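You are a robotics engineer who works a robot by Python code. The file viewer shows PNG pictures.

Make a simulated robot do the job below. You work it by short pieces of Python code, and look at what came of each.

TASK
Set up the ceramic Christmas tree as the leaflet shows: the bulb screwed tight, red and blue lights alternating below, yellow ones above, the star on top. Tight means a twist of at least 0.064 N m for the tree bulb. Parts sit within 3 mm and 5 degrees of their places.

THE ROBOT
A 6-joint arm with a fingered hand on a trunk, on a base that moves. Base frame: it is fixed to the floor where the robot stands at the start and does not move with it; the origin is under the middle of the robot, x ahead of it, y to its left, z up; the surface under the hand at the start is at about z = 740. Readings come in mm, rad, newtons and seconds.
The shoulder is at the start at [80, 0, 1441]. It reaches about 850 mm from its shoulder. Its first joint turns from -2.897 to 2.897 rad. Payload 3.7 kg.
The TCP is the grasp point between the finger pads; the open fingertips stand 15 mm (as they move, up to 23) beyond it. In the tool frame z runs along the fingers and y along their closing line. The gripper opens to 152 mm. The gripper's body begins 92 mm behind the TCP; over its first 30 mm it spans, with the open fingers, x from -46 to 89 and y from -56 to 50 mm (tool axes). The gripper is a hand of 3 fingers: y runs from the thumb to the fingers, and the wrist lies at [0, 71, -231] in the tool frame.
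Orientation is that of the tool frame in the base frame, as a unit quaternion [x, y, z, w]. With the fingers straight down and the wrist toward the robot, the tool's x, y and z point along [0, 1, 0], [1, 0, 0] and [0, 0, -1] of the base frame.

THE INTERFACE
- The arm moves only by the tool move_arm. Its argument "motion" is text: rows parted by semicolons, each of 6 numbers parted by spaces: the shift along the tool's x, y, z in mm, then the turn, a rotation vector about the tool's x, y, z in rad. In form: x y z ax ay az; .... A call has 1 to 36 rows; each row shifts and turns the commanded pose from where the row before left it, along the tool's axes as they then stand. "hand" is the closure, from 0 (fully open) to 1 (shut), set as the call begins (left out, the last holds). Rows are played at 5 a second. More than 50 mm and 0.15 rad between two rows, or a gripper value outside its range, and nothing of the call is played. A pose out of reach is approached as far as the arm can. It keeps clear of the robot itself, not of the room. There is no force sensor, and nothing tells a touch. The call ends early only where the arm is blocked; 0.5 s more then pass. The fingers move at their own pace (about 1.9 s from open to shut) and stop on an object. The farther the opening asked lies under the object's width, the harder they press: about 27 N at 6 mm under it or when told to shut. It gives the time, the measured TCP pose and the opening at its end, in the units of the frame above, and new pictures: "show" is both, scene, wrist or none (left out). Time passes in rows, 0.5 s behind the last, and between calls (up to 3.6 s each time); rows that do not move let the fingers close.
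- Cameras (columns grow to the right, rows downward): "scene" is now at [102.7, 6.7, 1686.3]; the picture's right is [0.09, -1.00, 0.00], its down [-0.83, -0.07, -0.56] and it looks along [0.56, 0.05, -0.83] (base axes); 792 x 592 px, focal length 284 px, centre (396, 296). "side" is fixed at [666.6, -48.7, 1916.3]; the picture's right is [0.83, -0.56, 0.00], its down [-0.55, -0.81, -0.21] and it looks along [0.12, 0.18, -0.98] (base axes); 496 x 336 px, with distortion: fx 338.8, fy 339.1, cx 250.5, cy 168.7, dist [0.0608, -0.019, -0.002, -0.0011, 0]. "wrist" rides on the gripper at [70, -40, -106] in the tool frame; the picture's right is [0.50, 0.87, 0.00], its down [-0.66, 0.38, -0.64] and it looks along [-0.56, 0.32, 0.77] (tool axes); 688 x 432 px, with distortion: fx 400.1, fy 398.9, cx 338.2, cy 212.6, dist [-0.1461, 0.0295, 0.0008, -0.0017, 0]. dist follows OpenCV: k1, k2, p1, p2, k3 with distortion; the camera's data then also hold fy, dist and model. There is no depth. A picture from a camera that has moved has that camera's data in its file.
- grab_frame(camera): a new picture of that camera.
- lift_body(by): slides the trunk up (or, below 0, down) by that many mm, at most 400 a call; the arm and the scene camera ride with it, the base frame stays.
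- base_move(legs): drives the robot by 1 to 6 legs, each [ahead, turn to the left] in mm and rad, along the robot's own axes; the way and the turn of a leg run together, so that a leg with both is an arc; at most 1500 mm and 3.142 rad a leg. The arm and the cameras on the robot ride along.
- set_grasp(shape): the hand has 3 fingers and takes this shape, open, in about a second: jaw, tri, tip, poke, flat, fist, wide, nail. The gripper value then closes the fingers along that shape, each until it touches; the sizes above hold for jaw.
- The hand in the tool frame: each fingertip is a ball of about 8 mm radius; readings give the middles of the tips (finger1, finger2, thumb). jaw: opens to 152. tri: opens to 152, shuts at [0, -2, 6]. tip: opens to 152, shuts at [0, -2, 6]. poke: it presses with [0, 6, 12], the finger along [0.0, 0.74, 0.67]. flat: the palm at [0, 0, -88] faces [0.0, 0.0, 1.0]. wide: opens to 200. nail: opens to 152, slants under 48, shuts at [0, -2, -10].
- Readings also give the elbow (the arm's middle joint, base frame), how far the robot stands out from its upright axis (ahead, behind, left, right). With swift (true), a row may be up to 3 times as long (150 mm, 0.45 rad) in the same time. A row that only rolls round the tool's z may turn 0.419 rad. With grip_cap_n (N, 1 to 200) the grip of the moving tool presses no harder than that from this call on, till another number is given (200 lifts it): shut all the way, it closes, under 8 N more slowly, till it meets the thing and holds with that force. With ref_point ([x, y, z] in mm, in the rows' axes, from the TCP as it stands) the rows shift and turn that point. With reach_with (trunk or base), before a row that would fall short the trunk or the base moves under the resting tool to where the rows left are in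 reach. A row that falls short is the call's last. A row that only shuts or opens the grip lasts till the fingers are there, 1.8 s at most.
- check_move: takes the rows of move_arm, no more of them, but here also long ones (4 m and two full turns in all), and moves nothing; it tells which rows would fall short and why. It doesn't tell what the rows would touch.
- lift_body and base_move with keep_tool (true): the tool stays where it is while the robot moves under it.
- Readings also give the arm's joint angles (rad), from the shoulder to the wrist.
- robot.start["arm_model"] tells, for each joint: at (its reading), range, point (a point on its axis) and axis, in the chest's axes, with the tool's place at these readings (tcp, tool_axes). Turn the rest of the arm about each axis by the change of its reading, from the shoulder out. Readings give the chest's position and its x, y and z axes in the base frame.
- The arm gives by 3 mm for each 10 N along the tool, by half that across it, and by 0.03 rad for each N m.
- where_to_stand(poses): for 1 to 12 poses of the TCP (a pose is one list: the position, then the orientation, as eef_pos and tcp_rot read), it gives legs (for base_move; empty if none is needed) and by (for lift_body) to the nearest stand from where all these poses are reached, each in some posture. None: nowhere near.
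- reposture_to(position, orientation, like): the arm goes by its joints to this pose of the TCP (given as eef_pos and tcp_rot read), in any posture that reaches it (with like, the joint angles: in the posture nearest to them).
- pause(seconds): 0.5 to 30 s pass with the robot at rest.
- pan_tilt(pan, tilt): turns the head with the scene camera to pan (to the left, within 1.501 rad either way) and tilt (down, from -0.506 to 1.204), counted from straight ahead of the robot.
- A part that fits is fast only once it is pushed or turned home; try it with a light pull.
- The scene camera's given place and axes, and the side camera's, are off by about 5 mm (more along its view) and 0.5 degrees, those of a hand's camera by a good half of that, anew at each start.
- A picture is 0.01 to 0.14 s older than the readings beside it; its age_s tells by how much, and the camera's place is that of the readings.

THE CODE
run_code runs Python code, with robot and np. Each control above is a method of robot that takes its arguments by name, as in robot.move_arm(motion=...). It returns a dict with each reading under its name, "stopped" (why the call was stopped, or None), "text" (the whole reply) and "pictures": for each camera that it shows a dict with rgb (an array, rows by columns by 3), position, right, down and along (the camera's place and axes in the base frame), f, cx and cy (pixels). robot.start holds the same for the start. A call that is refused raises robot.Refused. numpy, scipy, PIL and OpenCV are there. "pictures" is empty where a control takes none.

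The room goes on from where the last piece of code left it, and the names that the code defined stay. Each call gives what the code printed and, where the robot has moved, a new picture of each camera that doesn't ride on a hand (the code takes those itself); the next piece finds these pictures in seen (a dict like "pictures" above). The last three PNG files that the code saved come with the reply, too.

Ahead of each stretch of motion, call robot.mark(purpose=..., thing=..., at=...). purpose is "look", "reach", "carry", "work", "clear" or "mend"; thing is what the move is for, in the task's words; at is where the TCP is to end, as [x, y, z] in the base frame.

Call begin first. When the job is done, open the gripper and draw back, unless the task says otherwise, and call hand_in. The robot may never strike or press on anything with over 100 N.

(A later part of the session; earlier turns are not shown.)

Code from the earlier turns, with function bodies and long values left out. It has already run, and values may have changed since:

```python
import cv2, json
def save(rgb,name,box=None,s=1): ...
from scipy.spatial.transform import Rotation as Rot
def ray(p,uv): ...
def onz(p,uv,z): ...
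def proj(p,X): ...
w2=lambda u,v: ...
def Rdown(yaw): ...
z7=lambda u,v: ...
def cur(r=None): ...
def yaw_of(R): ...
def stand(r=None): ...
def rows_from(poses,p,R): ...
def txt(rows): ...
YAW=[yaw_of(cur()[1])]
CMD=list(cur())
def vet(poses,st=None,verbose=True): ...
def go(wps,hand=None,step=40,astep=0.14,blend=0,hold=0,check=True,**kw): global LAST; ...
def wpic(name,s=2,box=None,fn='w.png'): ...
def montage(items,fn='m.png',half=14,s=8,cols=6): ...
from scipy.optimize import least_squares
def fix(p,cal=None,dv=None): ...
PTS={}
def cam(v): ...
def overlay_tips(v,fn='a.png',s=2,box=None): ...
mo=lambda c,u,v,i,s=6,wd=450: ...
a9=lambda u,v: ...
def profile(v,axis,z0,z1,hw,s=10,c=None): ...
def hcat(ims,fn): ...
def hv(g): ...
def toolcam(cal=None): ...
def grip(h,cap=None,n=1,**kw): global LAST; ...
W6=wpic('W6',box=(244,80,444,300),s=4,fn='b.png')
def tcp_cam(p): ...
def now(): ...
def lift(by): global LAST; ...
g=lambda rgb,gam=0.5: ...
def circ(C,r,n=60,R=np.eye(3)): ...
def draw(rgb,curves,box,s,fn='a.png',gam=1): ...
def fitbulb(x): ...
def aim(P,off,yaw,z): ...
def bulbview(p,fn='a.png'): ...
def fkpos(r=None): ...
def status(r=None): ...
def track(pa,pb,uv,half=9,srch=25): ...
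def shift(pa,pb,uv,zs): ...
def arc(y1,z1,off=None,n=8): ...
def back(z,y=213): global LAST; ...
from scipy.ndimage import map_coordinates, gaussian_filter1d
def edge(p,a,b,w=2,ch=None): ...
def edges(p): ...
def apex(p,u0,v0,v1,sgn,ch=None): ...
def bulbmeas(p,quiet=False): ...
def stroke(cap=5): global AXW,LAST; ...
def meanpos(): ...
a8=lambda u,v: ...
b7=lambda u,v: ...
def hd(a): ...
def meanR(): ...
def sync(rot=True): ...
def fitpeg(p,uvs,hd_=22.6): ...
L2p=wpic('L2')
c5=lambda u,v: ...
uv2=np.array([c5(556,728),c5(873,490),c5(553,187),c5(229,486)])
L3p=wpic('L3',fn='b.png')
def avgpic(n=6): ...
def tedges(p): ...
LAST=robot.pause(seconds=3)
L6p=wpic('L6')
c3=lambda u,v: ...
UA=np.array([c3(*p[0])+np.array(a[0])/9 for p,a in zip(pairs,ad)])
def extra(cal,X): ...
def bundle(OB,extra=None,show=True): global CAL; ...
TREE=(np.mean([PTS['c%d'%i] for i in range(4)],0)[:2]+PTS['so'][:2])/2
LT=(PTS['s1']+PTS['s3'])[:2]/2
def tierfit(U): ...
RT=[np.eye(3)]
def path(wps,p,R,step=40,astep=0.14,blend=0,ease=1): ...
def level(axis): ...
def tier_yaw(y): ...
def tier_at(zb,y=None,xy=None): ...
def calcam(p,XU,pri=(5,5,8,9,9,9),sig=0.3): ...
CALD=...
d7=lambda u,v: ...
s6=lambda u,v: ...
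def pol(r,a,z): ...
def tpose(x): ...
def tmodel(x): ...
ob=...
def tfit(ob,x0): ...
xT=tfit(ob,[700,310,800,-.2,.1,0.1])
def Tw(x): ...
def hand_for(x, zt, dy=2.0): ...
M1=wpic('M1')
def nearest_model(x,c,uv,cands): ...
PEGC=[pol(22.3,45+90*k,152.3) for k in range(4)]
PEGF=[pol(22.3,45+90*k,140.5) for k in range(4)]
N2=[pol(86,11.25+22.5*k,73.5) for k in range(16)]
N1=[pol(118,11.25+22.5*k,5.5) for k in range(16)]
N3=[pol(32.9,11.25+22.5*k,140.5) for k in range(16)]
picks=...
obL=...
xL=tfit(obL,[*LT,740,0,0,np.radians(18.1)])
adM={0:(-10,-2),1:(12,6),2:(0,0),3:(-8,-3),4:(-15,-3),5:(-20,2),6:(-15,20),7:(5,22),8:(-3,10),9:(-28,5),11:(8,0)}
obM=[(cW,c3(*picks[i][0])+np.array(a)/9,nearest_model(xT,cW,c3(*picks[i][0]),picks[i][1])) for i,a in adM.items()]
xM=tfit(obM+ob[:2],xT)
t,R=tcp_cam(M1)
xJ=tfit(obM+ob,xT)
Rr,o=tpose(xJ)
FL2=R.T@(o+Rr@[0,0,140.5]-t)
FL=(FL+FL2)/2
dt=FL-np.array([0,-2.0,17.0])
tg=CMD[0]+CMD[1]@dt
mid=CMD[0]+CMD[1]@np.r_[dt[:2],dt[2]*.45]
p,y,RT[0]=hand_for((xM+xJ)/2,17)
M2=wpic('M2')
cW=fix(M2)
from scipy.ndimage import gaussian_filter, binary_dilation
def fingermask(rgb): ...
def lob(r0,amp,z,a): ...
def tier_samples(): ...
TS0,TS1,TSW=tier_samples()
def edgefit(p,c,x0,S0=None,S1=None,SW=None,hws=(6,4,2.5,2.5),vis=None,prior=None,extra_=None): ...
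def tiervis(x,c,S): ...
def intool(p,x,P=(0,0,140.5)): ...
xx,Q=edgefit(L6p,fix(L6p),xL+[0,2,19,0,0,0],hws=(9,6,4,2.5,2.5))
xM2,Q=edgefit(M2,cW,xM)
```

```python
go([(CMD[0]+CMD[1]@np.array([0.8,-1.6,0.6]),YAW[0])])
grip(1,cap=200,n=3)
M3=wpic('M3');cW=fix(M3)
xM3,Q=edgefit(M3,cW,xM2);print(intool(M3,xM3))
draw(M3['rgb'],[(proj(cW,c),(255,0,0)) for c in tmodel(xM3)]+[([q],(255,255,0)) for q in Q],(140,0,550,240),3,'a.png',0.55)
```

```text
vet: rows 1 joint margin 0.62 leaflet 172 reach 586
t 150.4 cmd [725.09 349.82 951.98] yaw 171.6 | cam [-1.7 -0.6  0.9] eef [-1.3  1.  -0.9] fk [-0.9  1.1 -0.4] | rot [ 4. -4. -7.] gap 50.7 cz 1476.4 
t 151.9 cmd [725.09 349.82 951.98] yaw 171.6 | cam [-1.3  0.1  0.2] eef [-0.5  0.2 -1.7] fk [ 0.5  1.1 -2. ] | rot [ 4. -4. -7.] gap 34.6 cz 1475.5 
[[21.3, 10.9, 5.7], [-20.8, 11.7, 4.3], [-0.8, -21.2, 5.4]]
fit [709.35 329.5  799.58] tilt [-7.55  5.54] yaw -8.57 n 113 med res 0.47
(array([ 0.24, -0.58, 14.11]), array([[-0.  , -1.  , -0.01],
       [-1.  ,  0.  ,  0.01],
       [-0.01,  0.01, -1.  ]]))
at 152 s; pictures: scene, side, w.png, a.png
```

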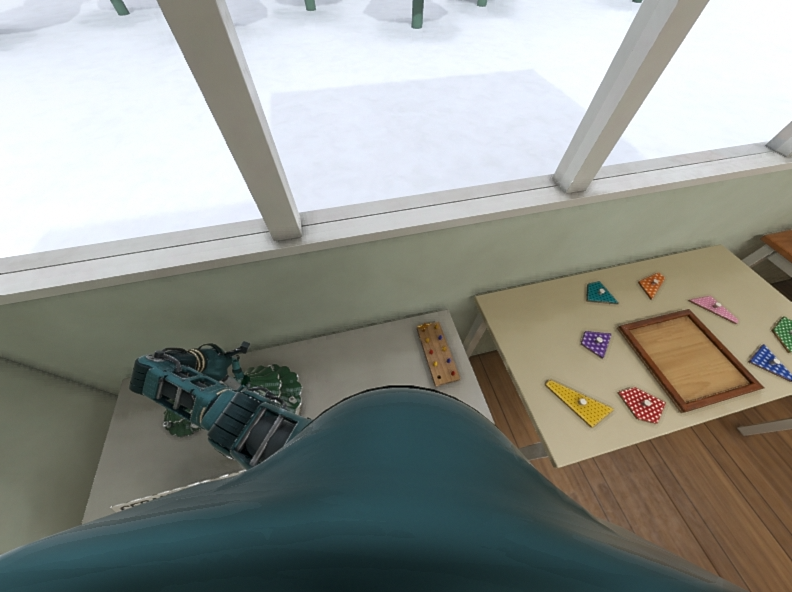

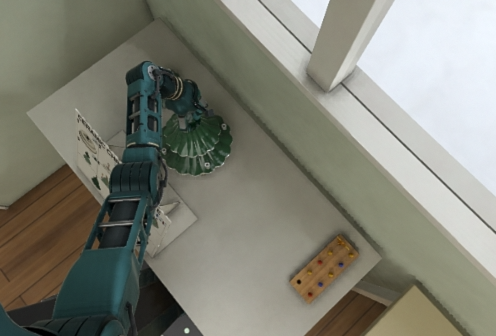

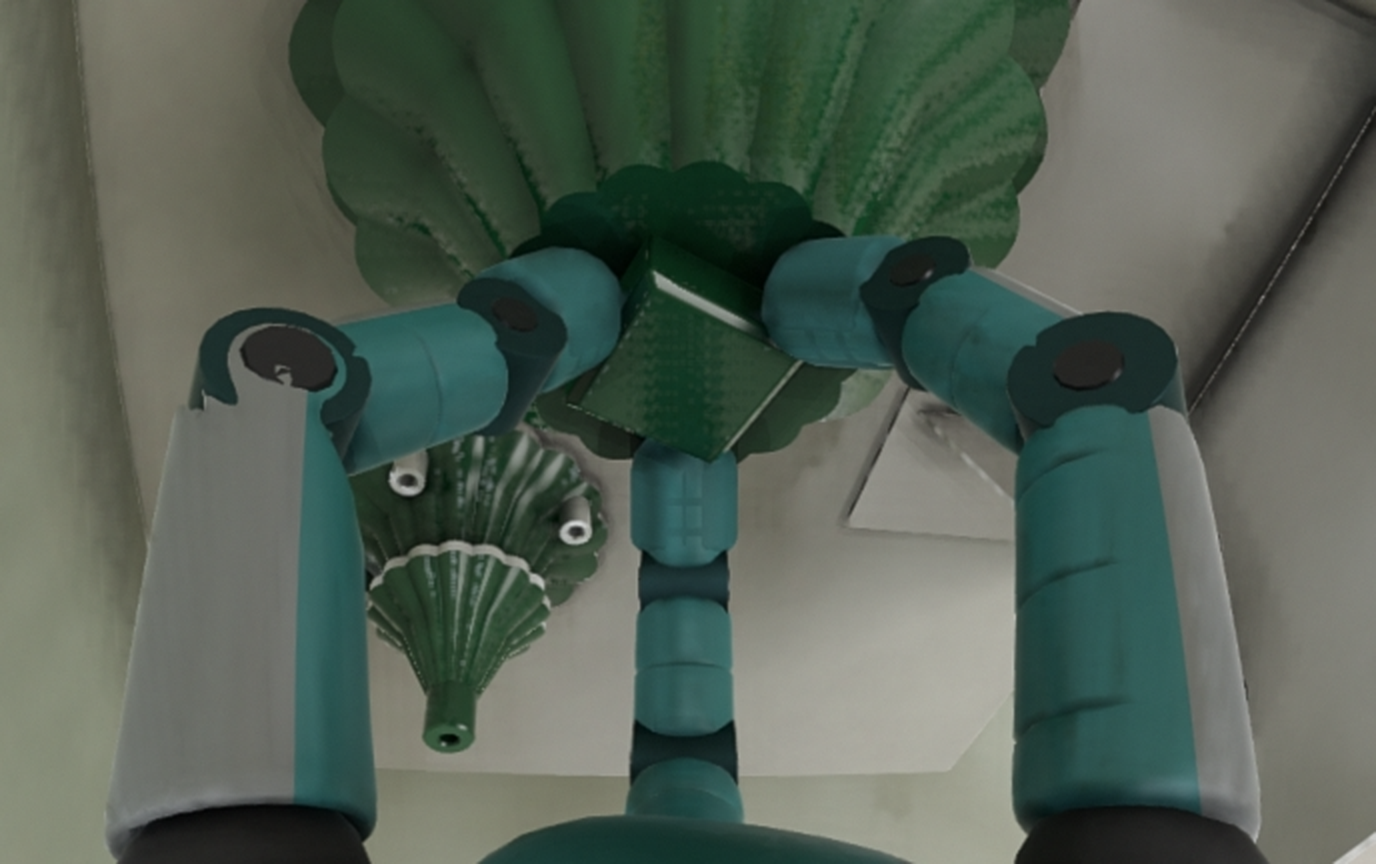

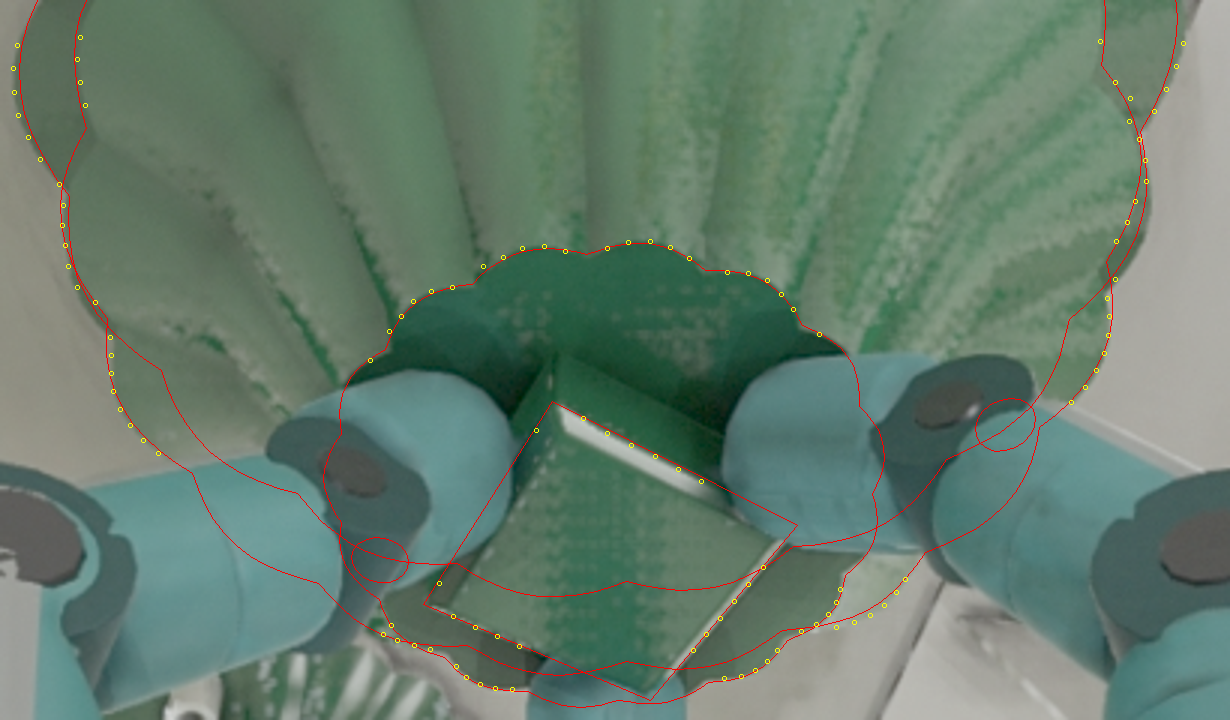

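```python
def play(poses,hold=0,**kw):
    global LAST
    assert vet(poses)
    rows=rows_from(poses,*CMD)+[np.zeros(6)]*hold
    LAST=robot.move_arm(motion=txt(rows),**kw);CMD[0],CMD[1]=poses[-1]
    y=yaw_of(CMD[1]);YAW[0]=y+360*round((YAW[0]-y)/360);RT[0]=Rdown(np.radians(y)).T@CMD[1];status()
def hand_from_obj(x,O,Rio):
    R,o=tpose(x);Rt=R@Rio.T;return o-Rt@O,Rt
O,Rio=intool(M3,xM3,(0,0,0))
sync()
Rw=CMD[1]@Rio;ow=CMD[0]+CMD[1]@O
x0=np.array(xM3);x0[:3]=ow;print(x0)
x1=np.array([*TREE,809,0,0,np.radians(7.6)])
ps=[]
for s in (1-np.cos(np.linspace(0,np.pi,15)[1:]))/2:
    u=np.clip((s-.2)/.8,0,1);x=x0+(x1-x0)*np.array([u,u,min(1,s*2.5),s,s,u]);ps.append(hand_from_obj(x,O,Rio))
robot.mark(purpose='mend',thing='lower tier',at=list(ps[-1][0]))
play(ps,hold=1);print(LAST['fingertips'])
M4=wpic('M4');cW=fix(M4)
xM4,Q=edgefit(M4,cW,x1);print(intool(M4,xM4))
draw(M4['rgb'],[(proj(cW,c),(255,0,0)) for c in tmodel(xM4)]+[([q],(255,255,0)) for q in Q],(140,0,550,240),3,'a.png',0.55)
D=robot.grab_frame(camera='side')['pictures']['side'];cD=fix(D,CALD)
draw(D['rgb'],[(proj(cD,c),(255,0,0)) for c in tmodel(x1)[4:]],(130,80,270,220),7,'b.png',0.7)
```

```text
[710.22 329.85 798.22  -0.13   0.1   -0.15]
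vet: rows 14 joint margin 0.55 leaflet 99 reach 584
t 155.5 cmd [701.88 312.21 963.61] yaw 187.5 | cam [ 0.8 -1.2  2.4] eef [1.1 0.3 0.9] fk [1.6 0.4 0.5] | rot [-5.  0. -2.] gap 34.1 cz 1475.5 
[[21.3, 10.9, 5.7], [-20.8, 11.7, 4.3], [-0.6, -19.6, 5.1]]
fit [703.43 311.79 810.54] tilt [ 0.35 -0.56] yaw 7.17 n 113 med res 0.41
(array([ 0.1 ,  0.5 , 14.97]), array([[ 0.  , -1.  , -0.  ],
       [-1.  , -0.  ,  0.02],
       [-0.02,  0.  , -1.  ]]))
at 156 s; pictures: scene, side, w.png, a.png, b.png
```

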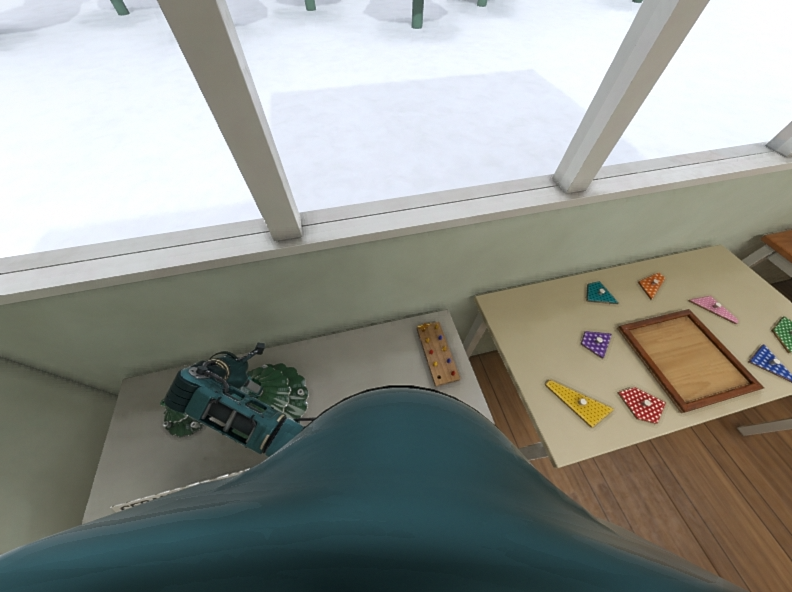

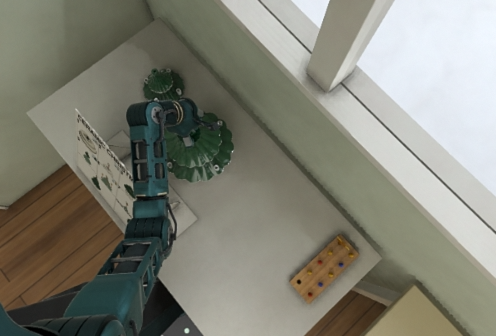

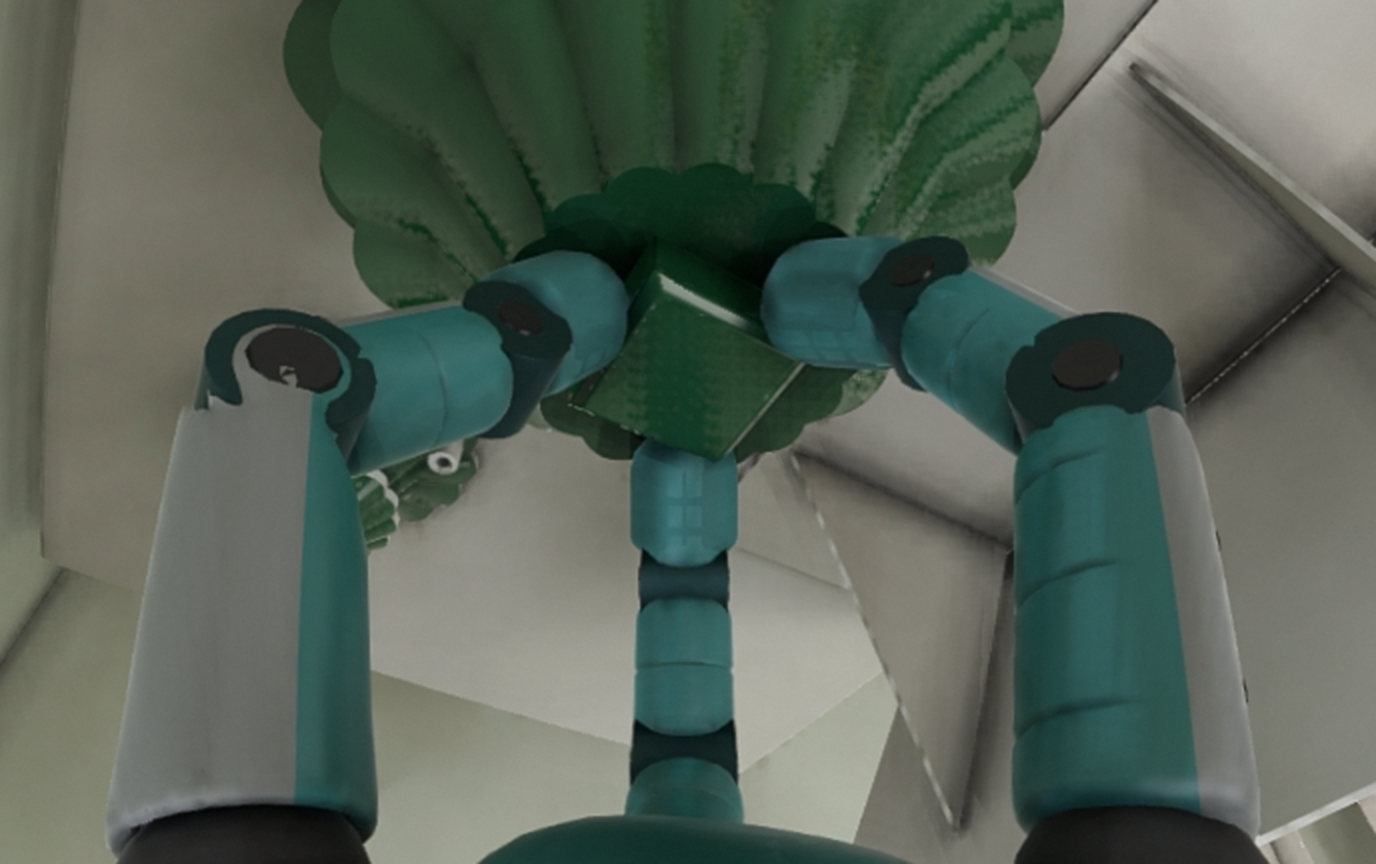

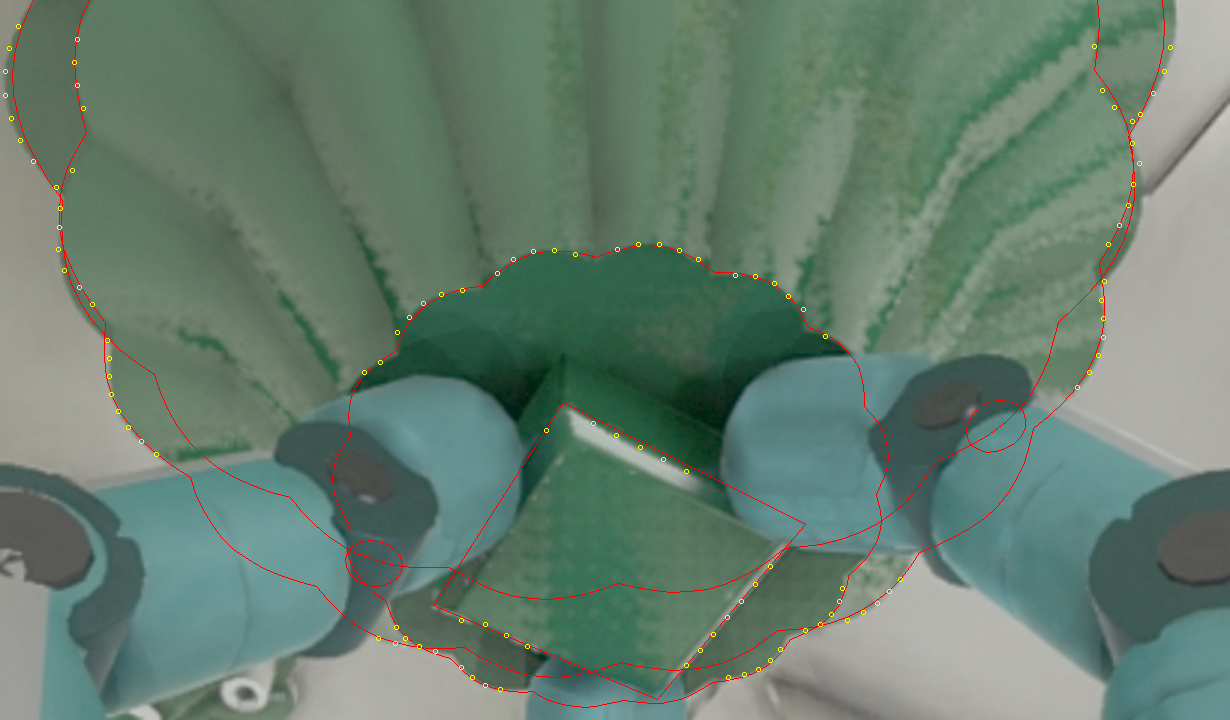

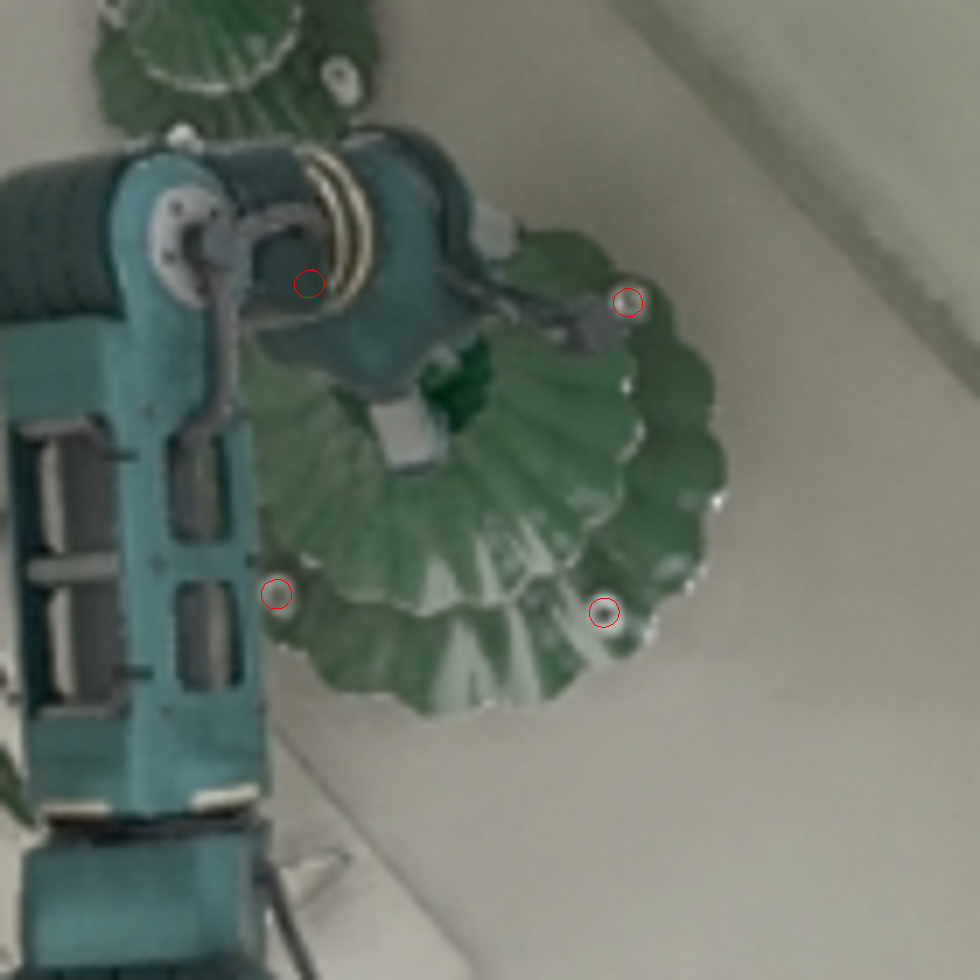

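```python
tg=CMD[0]+[-0.8,0,-22]
robot.mark(purpose='carry',thing='lower tier',at=list(tg))
go([(CMD[0]+[-0.8,0,-5],YAW[0]+0.2),(tg,YAW[0]+0.2)],step=3);print(LAST['fingertips'])
M5=wpic('M5');cW=fix(M5)
xM5,Q=edgefit(M5,cW,np.array([*TREE,790,0,0,np.radians(7.6)]),hws=(9,6,4,2.5,2.5));print(intool(M5,xM5))
draw(M5['rgb'],[(proj(cW,c),(255,0,0)) for c in tmodel(xM5)]+[([q],(255,255,0)) for q in Q],(140,0,550,240),3,'a.png',0.55)
D=robot.grab_frame(camera='side')['pictures']['side'];cD=fix(D,CALD)
draw(D['rgb'],[(proj(cD,c),(255,0,0)) for c in tmodel([*TREE,790,0,0,np.radians(7.6)])[4:]],(130,80,270,220),7,'b.png',0.7)
```

```text
vet: rows 9 joint margin 0.64 leaflet 99 reach 508
t 157.8 cmd [701.08 312.21 941.61] yaw 187.7 | cam [1.7 0.3 4.4] eef [ 1.7 -0.9  4.4] fk [2.4 0.7 2.5] | rot [-5.  1.  2.] gap 34.1 cz 1475.6 
[[21.3, 10.9, 5.7], [-20.8, 11.7, 4.3], [0.7, -20.2, 3.7]]
fit [702.08 313.45 790.89] tilt [ 0.42 -0.01] yaw 7.67 n 115 med res 0.36
(array([ 0.07,  0.58, 14.63]), array([[ 0.  , -1.  , -0.  ],
       [-1.  , -0.  ,  0.01],
       [-0.01,  0.  , -1.  ]]))
at 158 s; pictures: scene, side, w.png, a.png, b.png
```

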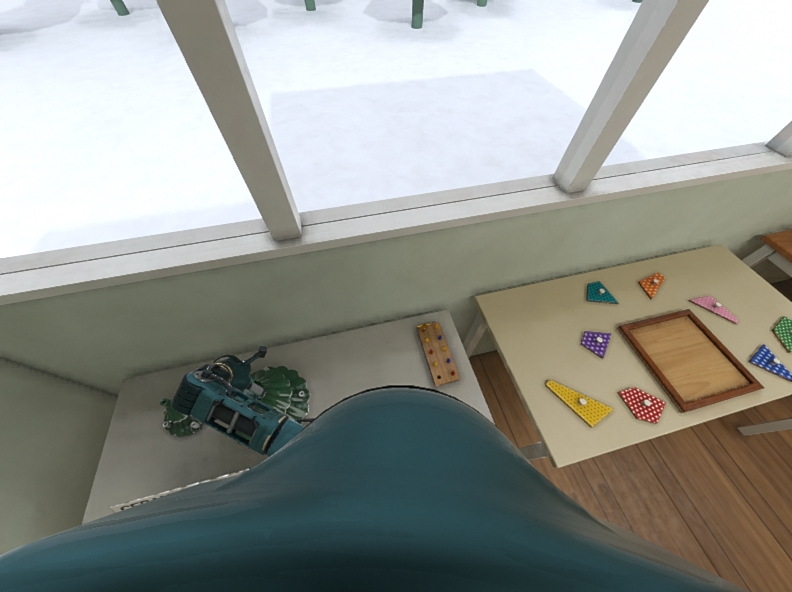

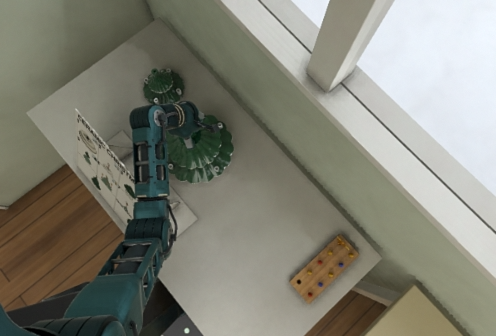

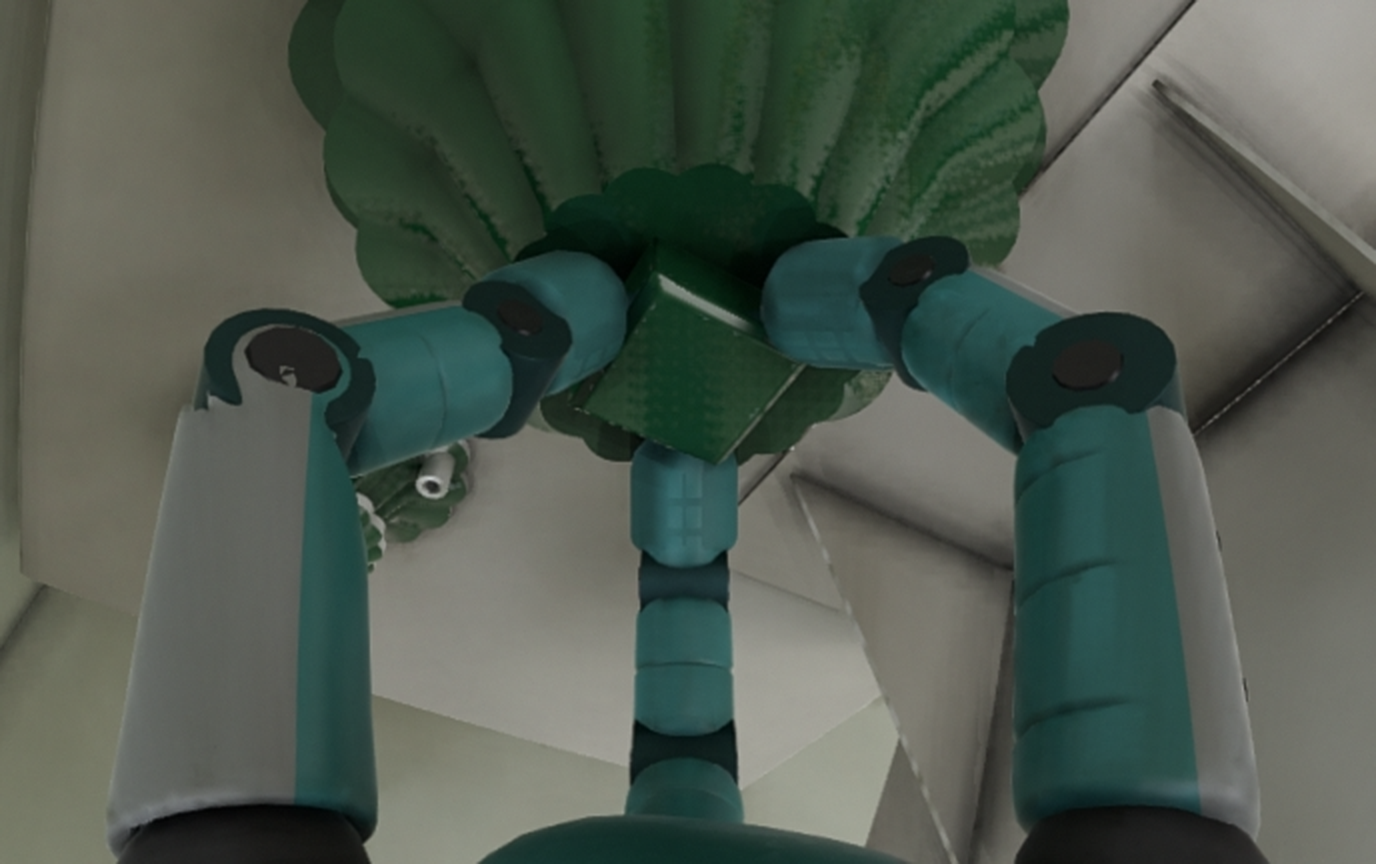

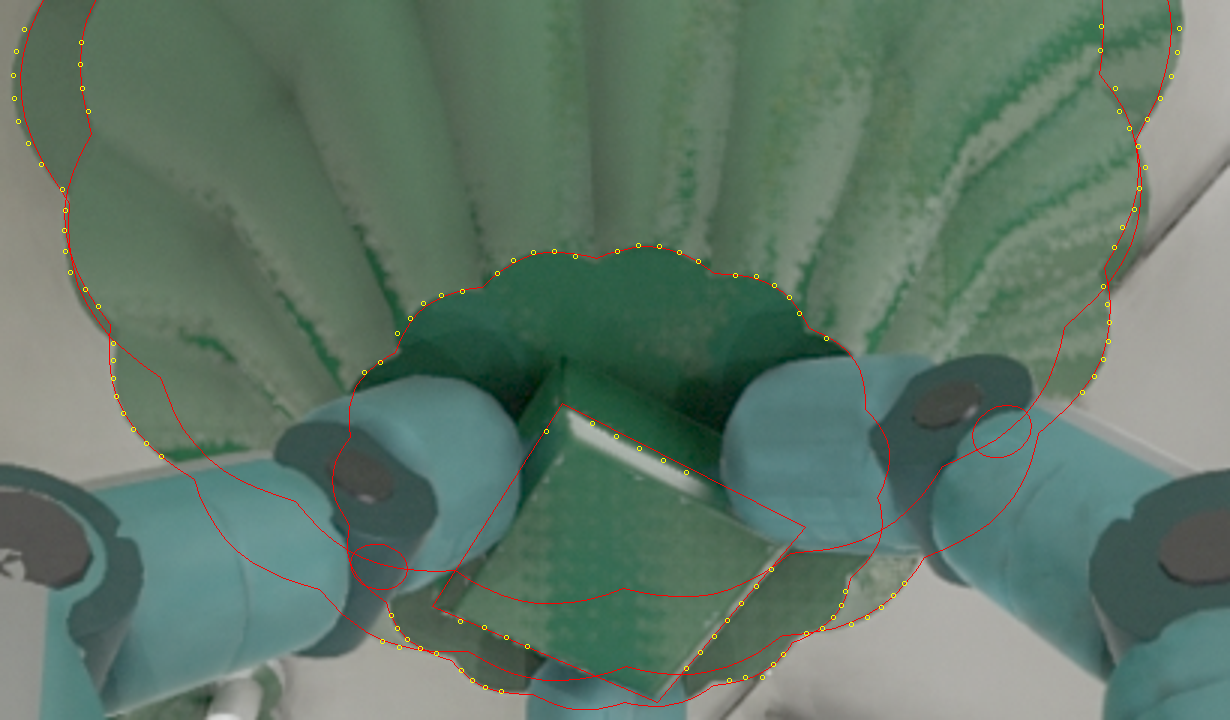

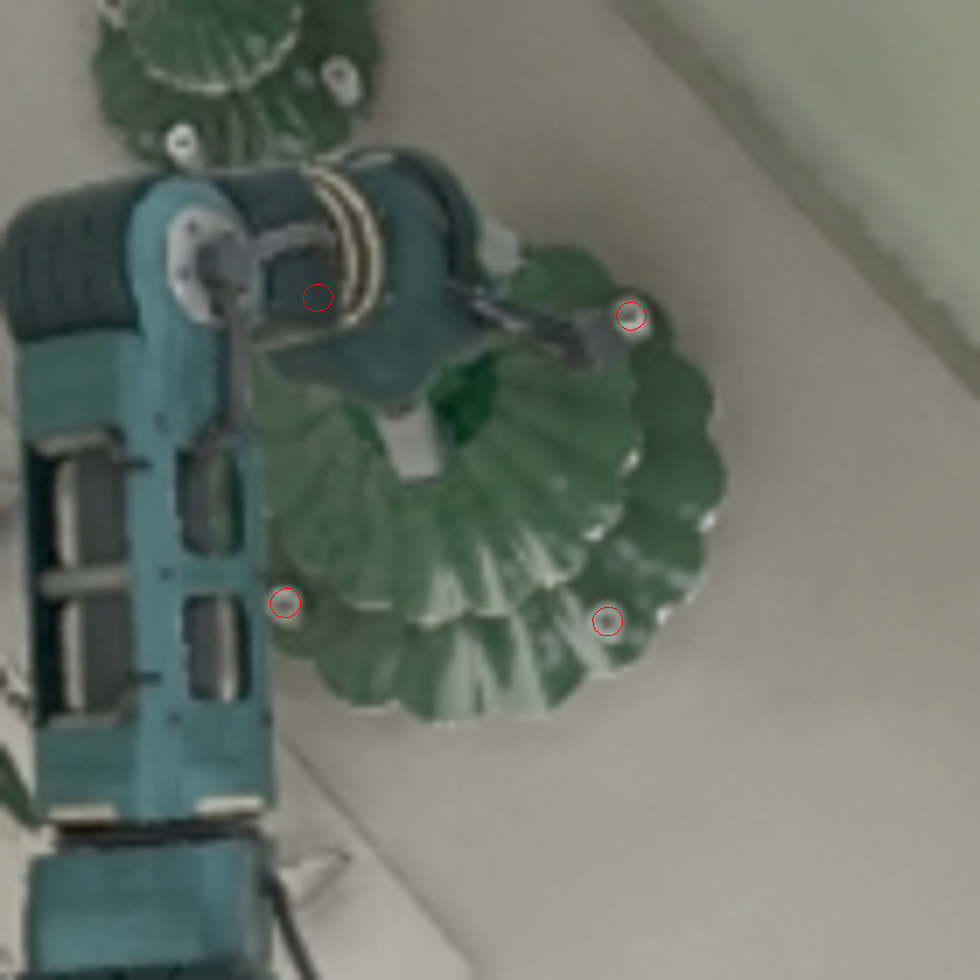

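```python
robot.mark(purpose='work',thing='lower tier',at=list(CMD[0]+[0,0,-4]))
FM=[w2(432,486),w2(793,476),w2(1157,84),w2(22,570),w2(1362,292),w2(1010,570)];ZM=[768,741,741,740,741,741]
go([(CMD[0]+[0,0,-4.5],YAW[0])],step=2.5)
M6=wpic('M6');print('press',shift(M5,M6,FM,ZM))
xM6,Q=edgefit(M6,fix(M6),xM5,hws=(4,2.5,2.5));print(intool(M6,xM6)[0])
go([(CMD[0]+[0,0,10],YAW[0])],step=3.5)
M7=wpic('M7');print('pull',shift(M5,M7,FM,ZM))
xM7,Q=edgefit(M7,fix(M7),xM5,hws=(4,2.5,2.5));print(intool(M7,xM7)[0])
```

```text
vet: rows 2 joint margin 0.72 leaflet 99 reach 511
t 158.7 cmd [701.08 312.21 937.11] yaw 187.7 | cam [1.7 0.1 7.5] eef [1.7 1.3 7.7] fk [2.2 0.  7. ] | rot [-4. -3.  4.] gap 34.2 cz 1476.1 
press (array([ 0.12, -2.42,  3.18]), array([  0.01, -15.07,  -6.09]), np.float64(5.719622379776467))
fit [701.49 313.12 790.02] tilt [0.43 0.22] yaw 7.70 n 118 med res 0.39
[ 0.22  0.7  14.07]
vet: rows 3 joint margin 0.70 leaflet 101 reach 512
t 159.8 cmd [701.08 312.21 947.11] yaw 187.7 | cam [-0.4  1.7  0.6] eef [-0.3  0.4 -0.9] fk [ 0.1 -0.1 -1.1] | rot [-8.  1.  5.] gap 34.0 cz 1475.7 
pull (array([-0.59, -0.48,  2.28]), array([-2.02, -0.85,  0.92]), np.float64(1.2741481168471864))
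fit [701.52 314.13 792.56] tilt [ 0.26 -0.48] yaw 7.98 n 108 med res 0.40
[ 0.4   0.2  14.65]
at 160 s; pictures: scene, side, w.png
```

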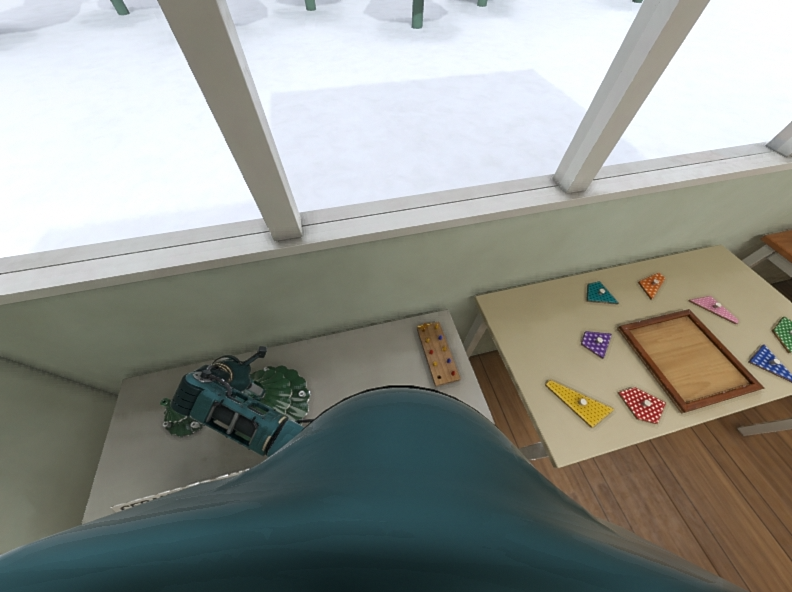

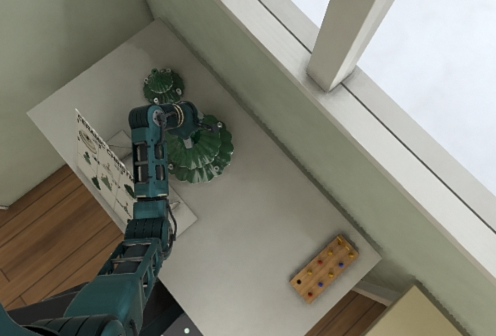

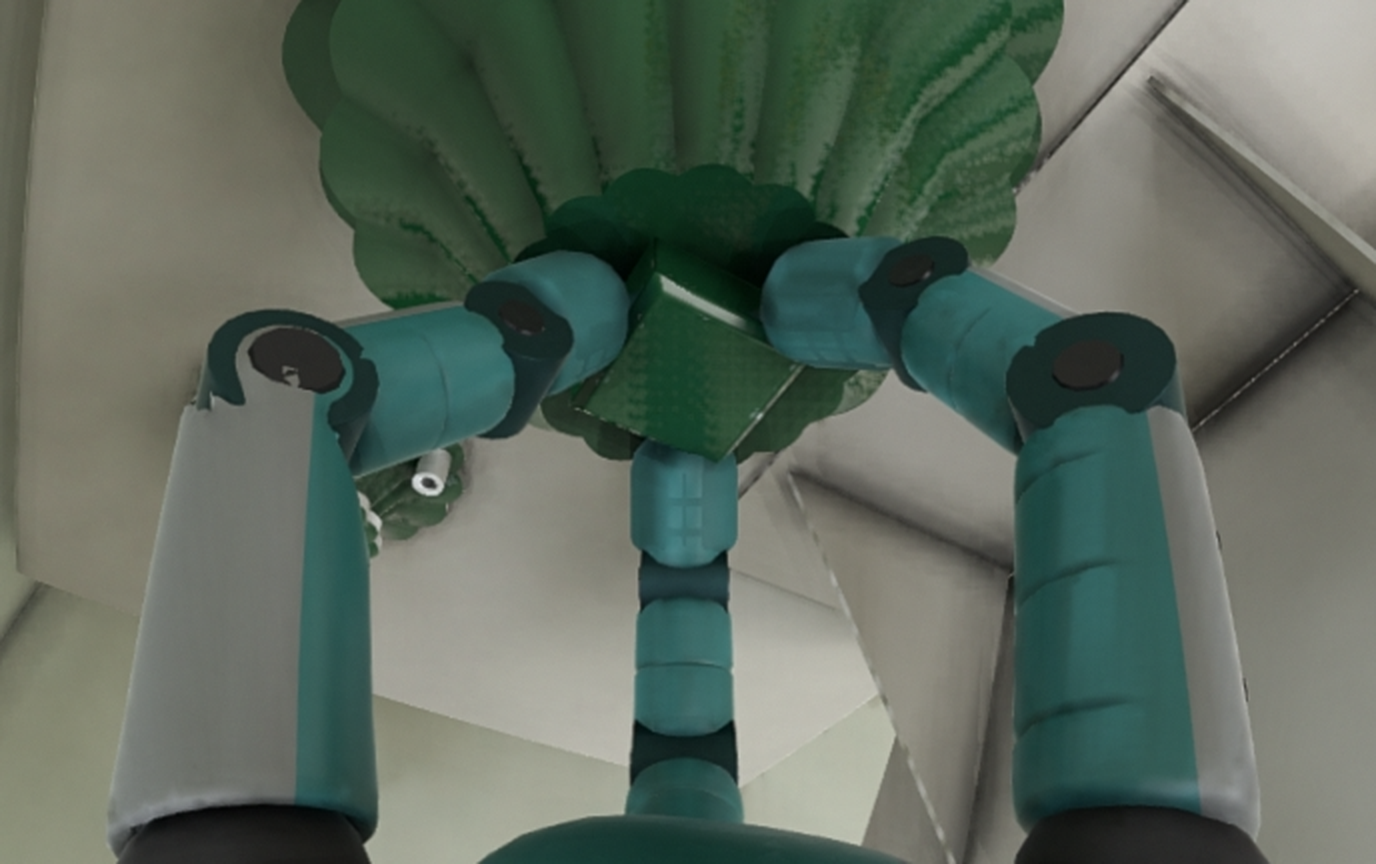

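```python
robot.mark(purpose='carry',thing='lower tier',at=list(CMD[0]+[0,0,-5]))
go([(CMD[0]+[0,0,-5],YAW[0])],step=2.5)
tc=toolcam()
def onfinger(uv,az,off):
    d=np.array([np.cos(np.radians(az)),np.sin(np.radians(az)),0]);n=np.array([-d[1],d[0],0]);o,r_=ray(tc,uv)
    if n@o<0:n=-n
    X=o+r_*(off-n@o)/(n@r_);return np.array([X@d,X[2]]).round(1)
for off in (10,12):
    print(off,'f1 gap8: distal',onfinger(w2(855,290),30,off),'middle',onfinger(w2(1022,378),30,off),'thumb',onfinger(w2(562,322),-90,off),onfinger(w2(370,375),-90,off))
    print(off,'f1 gap26: distal',onfinger(w2(890,277),30,off),'middle',onfinger(w2(1062,370),30,off),'hub outer',onfinger(w2(1148,355),30,off),'thumb',onfinger(w2(530,317),-90,off),onfinger(w2(313,362),-90,off))
    print(off,'proximal outer',[onfinger(w2(*u),30,off) for u in ((1165,440),(1200,560),(1240,780))],'inner',[onfinger(w2(*u),30,0) for u in ((1000,480),(1005,620),(1008,780))])
c=tc
for nm,uv in (('tip',(632,470)),('tipR',(738,470)),('mid',(636,650)),('midR',(734,650)),('hub',(630,760)),('hubR',(738,760)),('prox',(626,810)),('proxR',(744,810))):
    o,d=ray(c,w2(*uv));print(nm,d@np.array([.5,.866,0])/(d@c['along']))
```

```text
vet: rows 2 joint margin 0.70 leaflet 100 reach 508
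t 160.7 cmd [701.08 312.21 942.11] yaw 187.7 | cam [1.6 0.5 4.3] eef [1.7 1.  3.2] fk [ 1.4 -0.3  3.5] | rot [-5. -1.  4.] gap 34.1 cz 1476.6 
10 f1 gap8: distal [ 33.3 -10.2] middle [ 47.6 -40.7] thumb [ 26.4 -13.7] [ 46.5 -40. ]
10 f1 gap26: distal [ 38.5 -10.9] middle [ 51.7 -42. ] hub outer [ 60.  -44.8] thumb [ 31. -16.] [ 52.4 -41.6]
10 proximal outer [array([ 56.5, -56.2]), array([ 53.6, -69.6]), array([ 48.6, -87.4])] inner [array([ 41.2, -44.5]), array([ 36.3, -62.4]), array([ 32.1, -78.3])]
12 f1 gap8: distal [ 33.5 -13.3] middle [ 47.3 -42.9] thumb [ 27.  -16.9] [ 46.4 -42.2]
12 f1 gap26: distal [ 38.6 -14. ] middle [ 51.3 -44.1] hub outer [ 59.4 -46.9] thumb [ 31.4 -19.1] [ 52.1 -43.8]
12 proximal outer [array([ 56. , -57.9]), array([ 53.1, -70.9]), array([ 48.3, -88.1])] inner [array([ 41.2, -44.5]), array([ 36.3, -62.4]), array([ 32.1, -78.3])]
tip -0.05401252996452217
tipR 0.07860341049226888
mid -0.04867343257036966
midR 0.07526409041078698
hub -0.05645428922583298
hubR 0.08212804325940298
prox -0.061810443319881316
proxR 0.09094307592262799
at 161 s; pictures: scene, side
```

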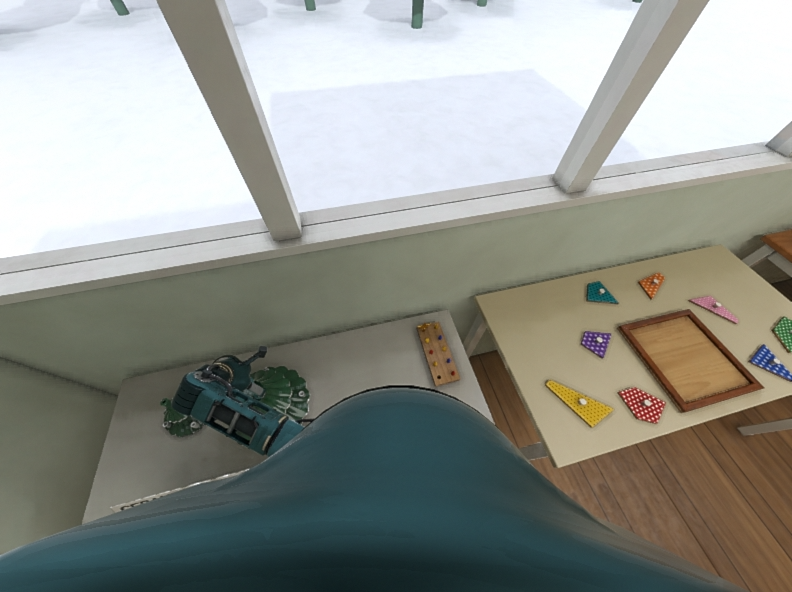

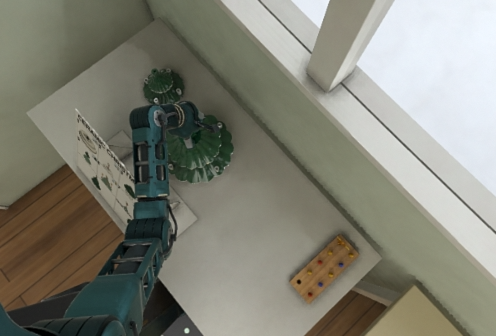

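```python
hcat([profile('W4',PTS['b1'],745,795,14,s=16),profile('W4',PTS['y2'],745,795,14,s=16),profile('W3',PTS['y1'],745,795,14,s=16)],'a.png')
for nm,v,uv in (('r0','W4',(552,104)),('r2','W4',(325,480)),('r2','W2',(535,88)),('b3','W2',(408,56)),('y3','W2',(469,133)),('b3','W4',(0,398)),('y4','W2',(348,104))):
    print(nm,v,onz(cam(v),w2(*uv),787.7))
save(W6['rgb'],'b.png',(0,0,420,330),3)
```

```text
r0 W4 [ 741.07 -291.13  787.7 ]
r2 W4 [ 813.61 -234.7   787.7 ]
r2 W2 [ 826.03 -230.46  787.7 ]
b3 W2 [ 878.44 -274.75  787.7 ]
y3 W2 [ 871.61 -224.29  787.7 ]
b3 W4 [ 869.01 -273.81  787.7 ]
y4 W2 [ 923.42 -268.03  787.7 ]
at 161 s; pictures: a.png, b.png
```

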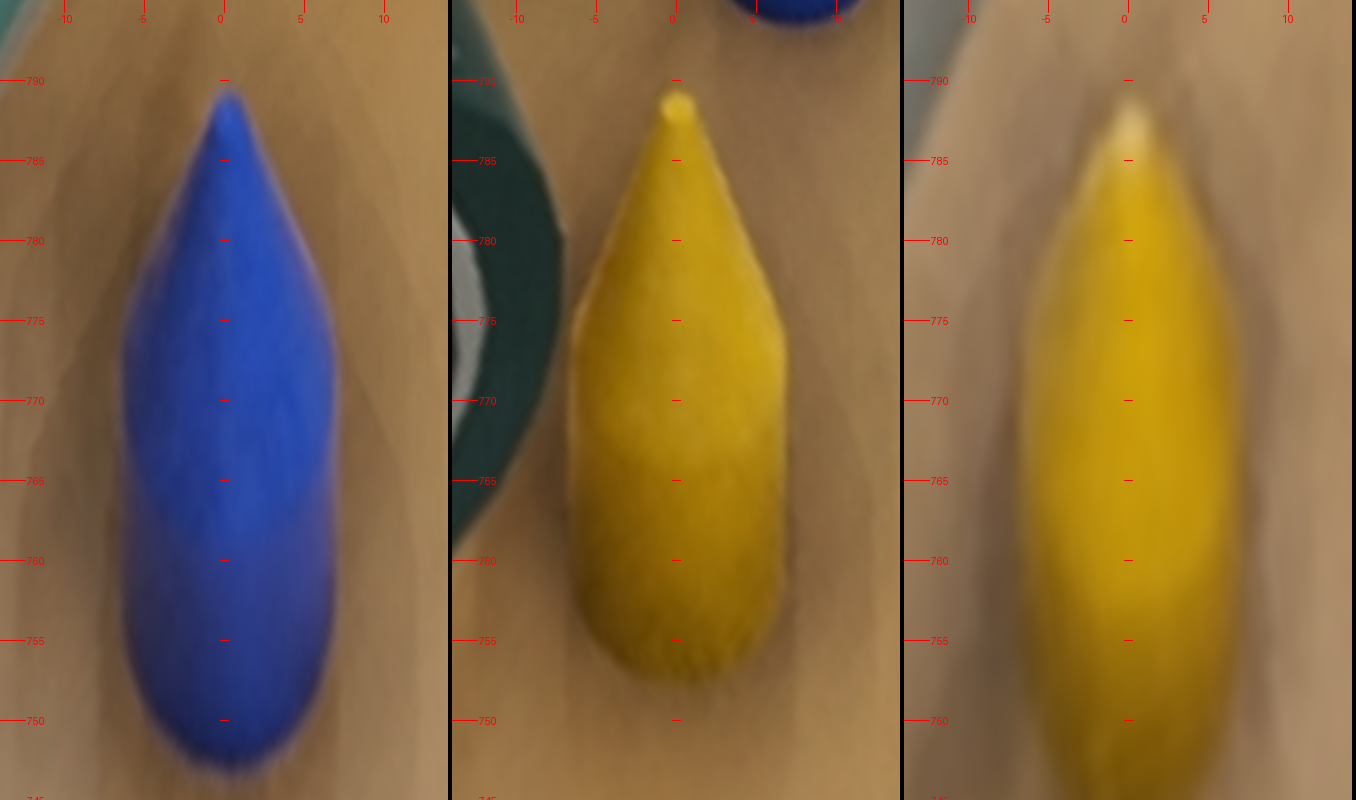

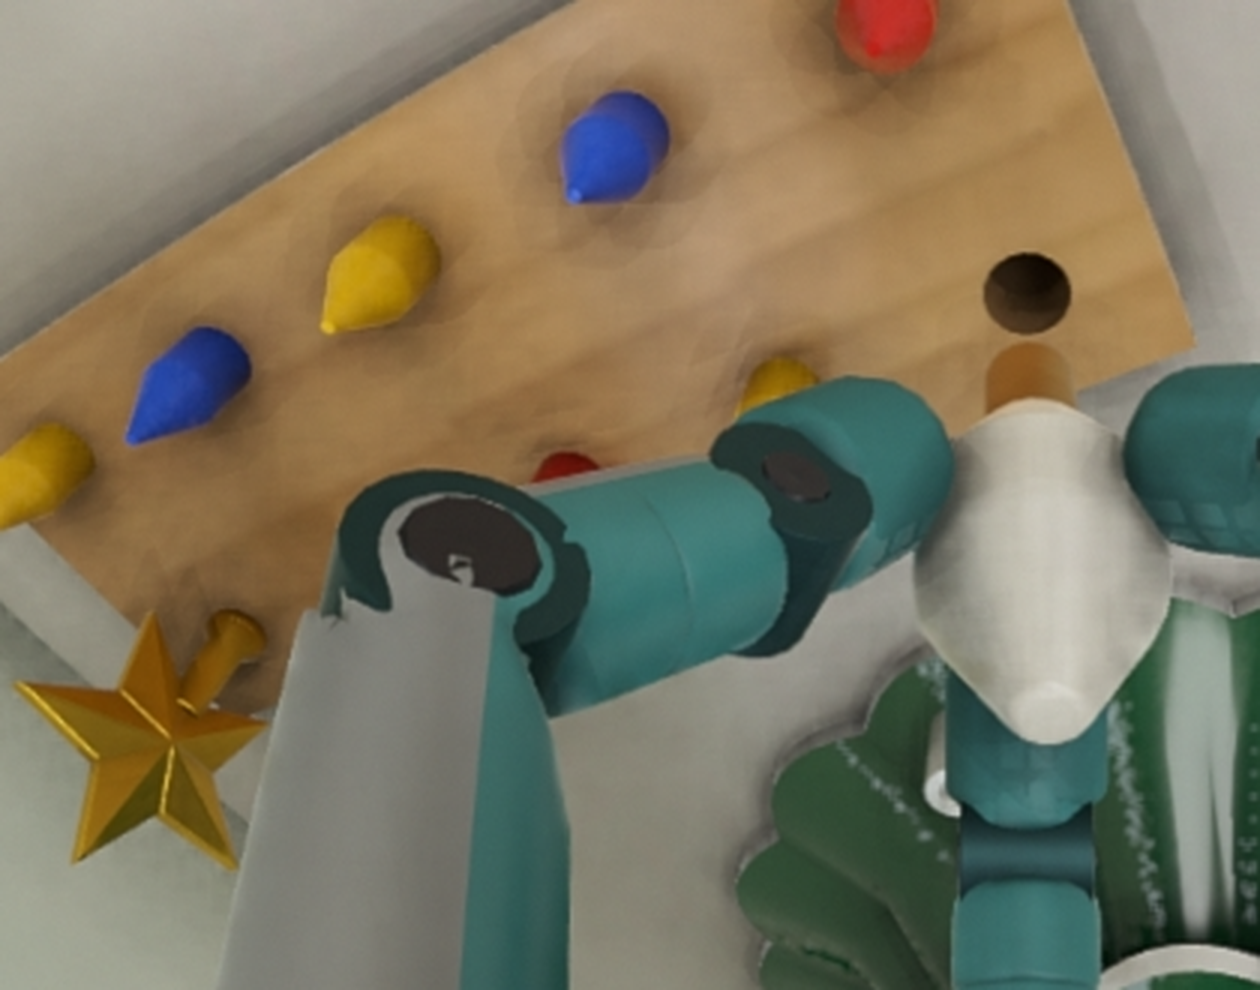

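```python
def finger_pts(gap):
    s=gap/2+8
    ch=np.array([[s,6],[30+(s-12)*.72,-12],[47+(s-12)*.5,-42],[37,-100]]);rad=[10.3,10.5,12,12.5]
    P=[];Rr=[]
    for i in range(3):
        for t in np.linspace(0,1,9,endpoint=False): P.append(ch[i]*(1-t)+ch[i+1]*t);Rr.append(rad[i]*(1-t)+rad[i+1]*t)
    P=np.array(P);out=[]
    for az in (30,150,270): out.append(np.c_[P[:,0]*np.cos(np.radians(az)),P[:,0]*np.sin(np.radians(az)),P[:,1],Rr])
    out.append([[70,-40,-110,20],[0,0,-115,52],[0,25,-160,48],[0,71,-231,55]])
    return np.vstack(out)
def cone_pts(r0,z0,r1,z1,amp,nl,zlip):
    o=[]
    for a in np.arange(0,360,1.5):
        k=1+amp*abs(np.cos(np.radians(a*nl/2)))
        for t in np.linspace(0,1,36): o.append(pol((r0+(r1-r0)*t)*k,a,z0+(z1-z0)*t))
        o.append(pol(r0*k,a,zlip))
    return np.array(o)
LOW=np.vstack([cone_pts(86,73.5,32.9,140.5,.055,16,69),cone_pts(118,5.5,62,72,.055,16,0),[pol(r,a,154) for r in (0,10,22) for a in range(0,360,20)]])
from scipy.spatial import cKDTree
KL=cKDTree(LOW)
def Rlean(al,az=270):
    # tool-frame lean: hand leans toward the digit at tool azimuth az
    d=np.array([np.cos(np.radians(az)),np.sin(np.radians(az)),0]);return Rot.from_rotvec(np.cross(d,[0,0,1.])*np.radians(al)).as_matrix()
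print((Rdown(0)@Rlean(16))@[0,0,-1])
for al in (0,8,12,14,16,18,20):
    o=[]
    for gap,dz,dr,dy in ((10,0,0,0),(10,8,0,0),(10,16,0,0),(22,0,0,0),(10,0,0,8)):
        R=Rdown(np.radians(180+dy))@Rlean(al);hb=9.8+(8+11)*np.sin(np.radians(al))
        p=np.array([107+dr,0,29+hb+dz])-R@[0,0,6];F=finger_pts(gap);X=F[:,:3]@R.T+p
        o.append((KL.query(X)[0]-F[:,3]).min())
    print(al,'centre h %.1f inner h %.1f'%(hb,hb+6.5*np.sin(np.radians(al))),np.array(o).round(1))
```

```text
[-0.28 -0.    0.96]
0 centre h 9.8 inner h 9.8 [ -8.2  -6.9  -4.8  -8.8 -10.7]
8 centre h 12.4 inner h 13.3 [-3.1 -2.2 -0.8 -4.  -7.8]
12 centre h 13.8 inner h 15.1 [-1.  -0.5  1.  -2.1 -5.3]
14 centre h 14.4 inner h 16.0 [-0.1  0.6  1.9 -1.3 -4.1]
16 centre h 15.0 inner h 16.8 [ 0.4  1.3  2.5 -0.4 -3. ]
18 centre h 15.7 inner h 17.7 [ 1.   2.1  2.5  0.4 -2.1]
20 centre h 16.3 inner h 18.5 [ 1.6  2.9  2.6  1.1 -1. ]
at 161 s; pictures: none, as the robot has not moved
```

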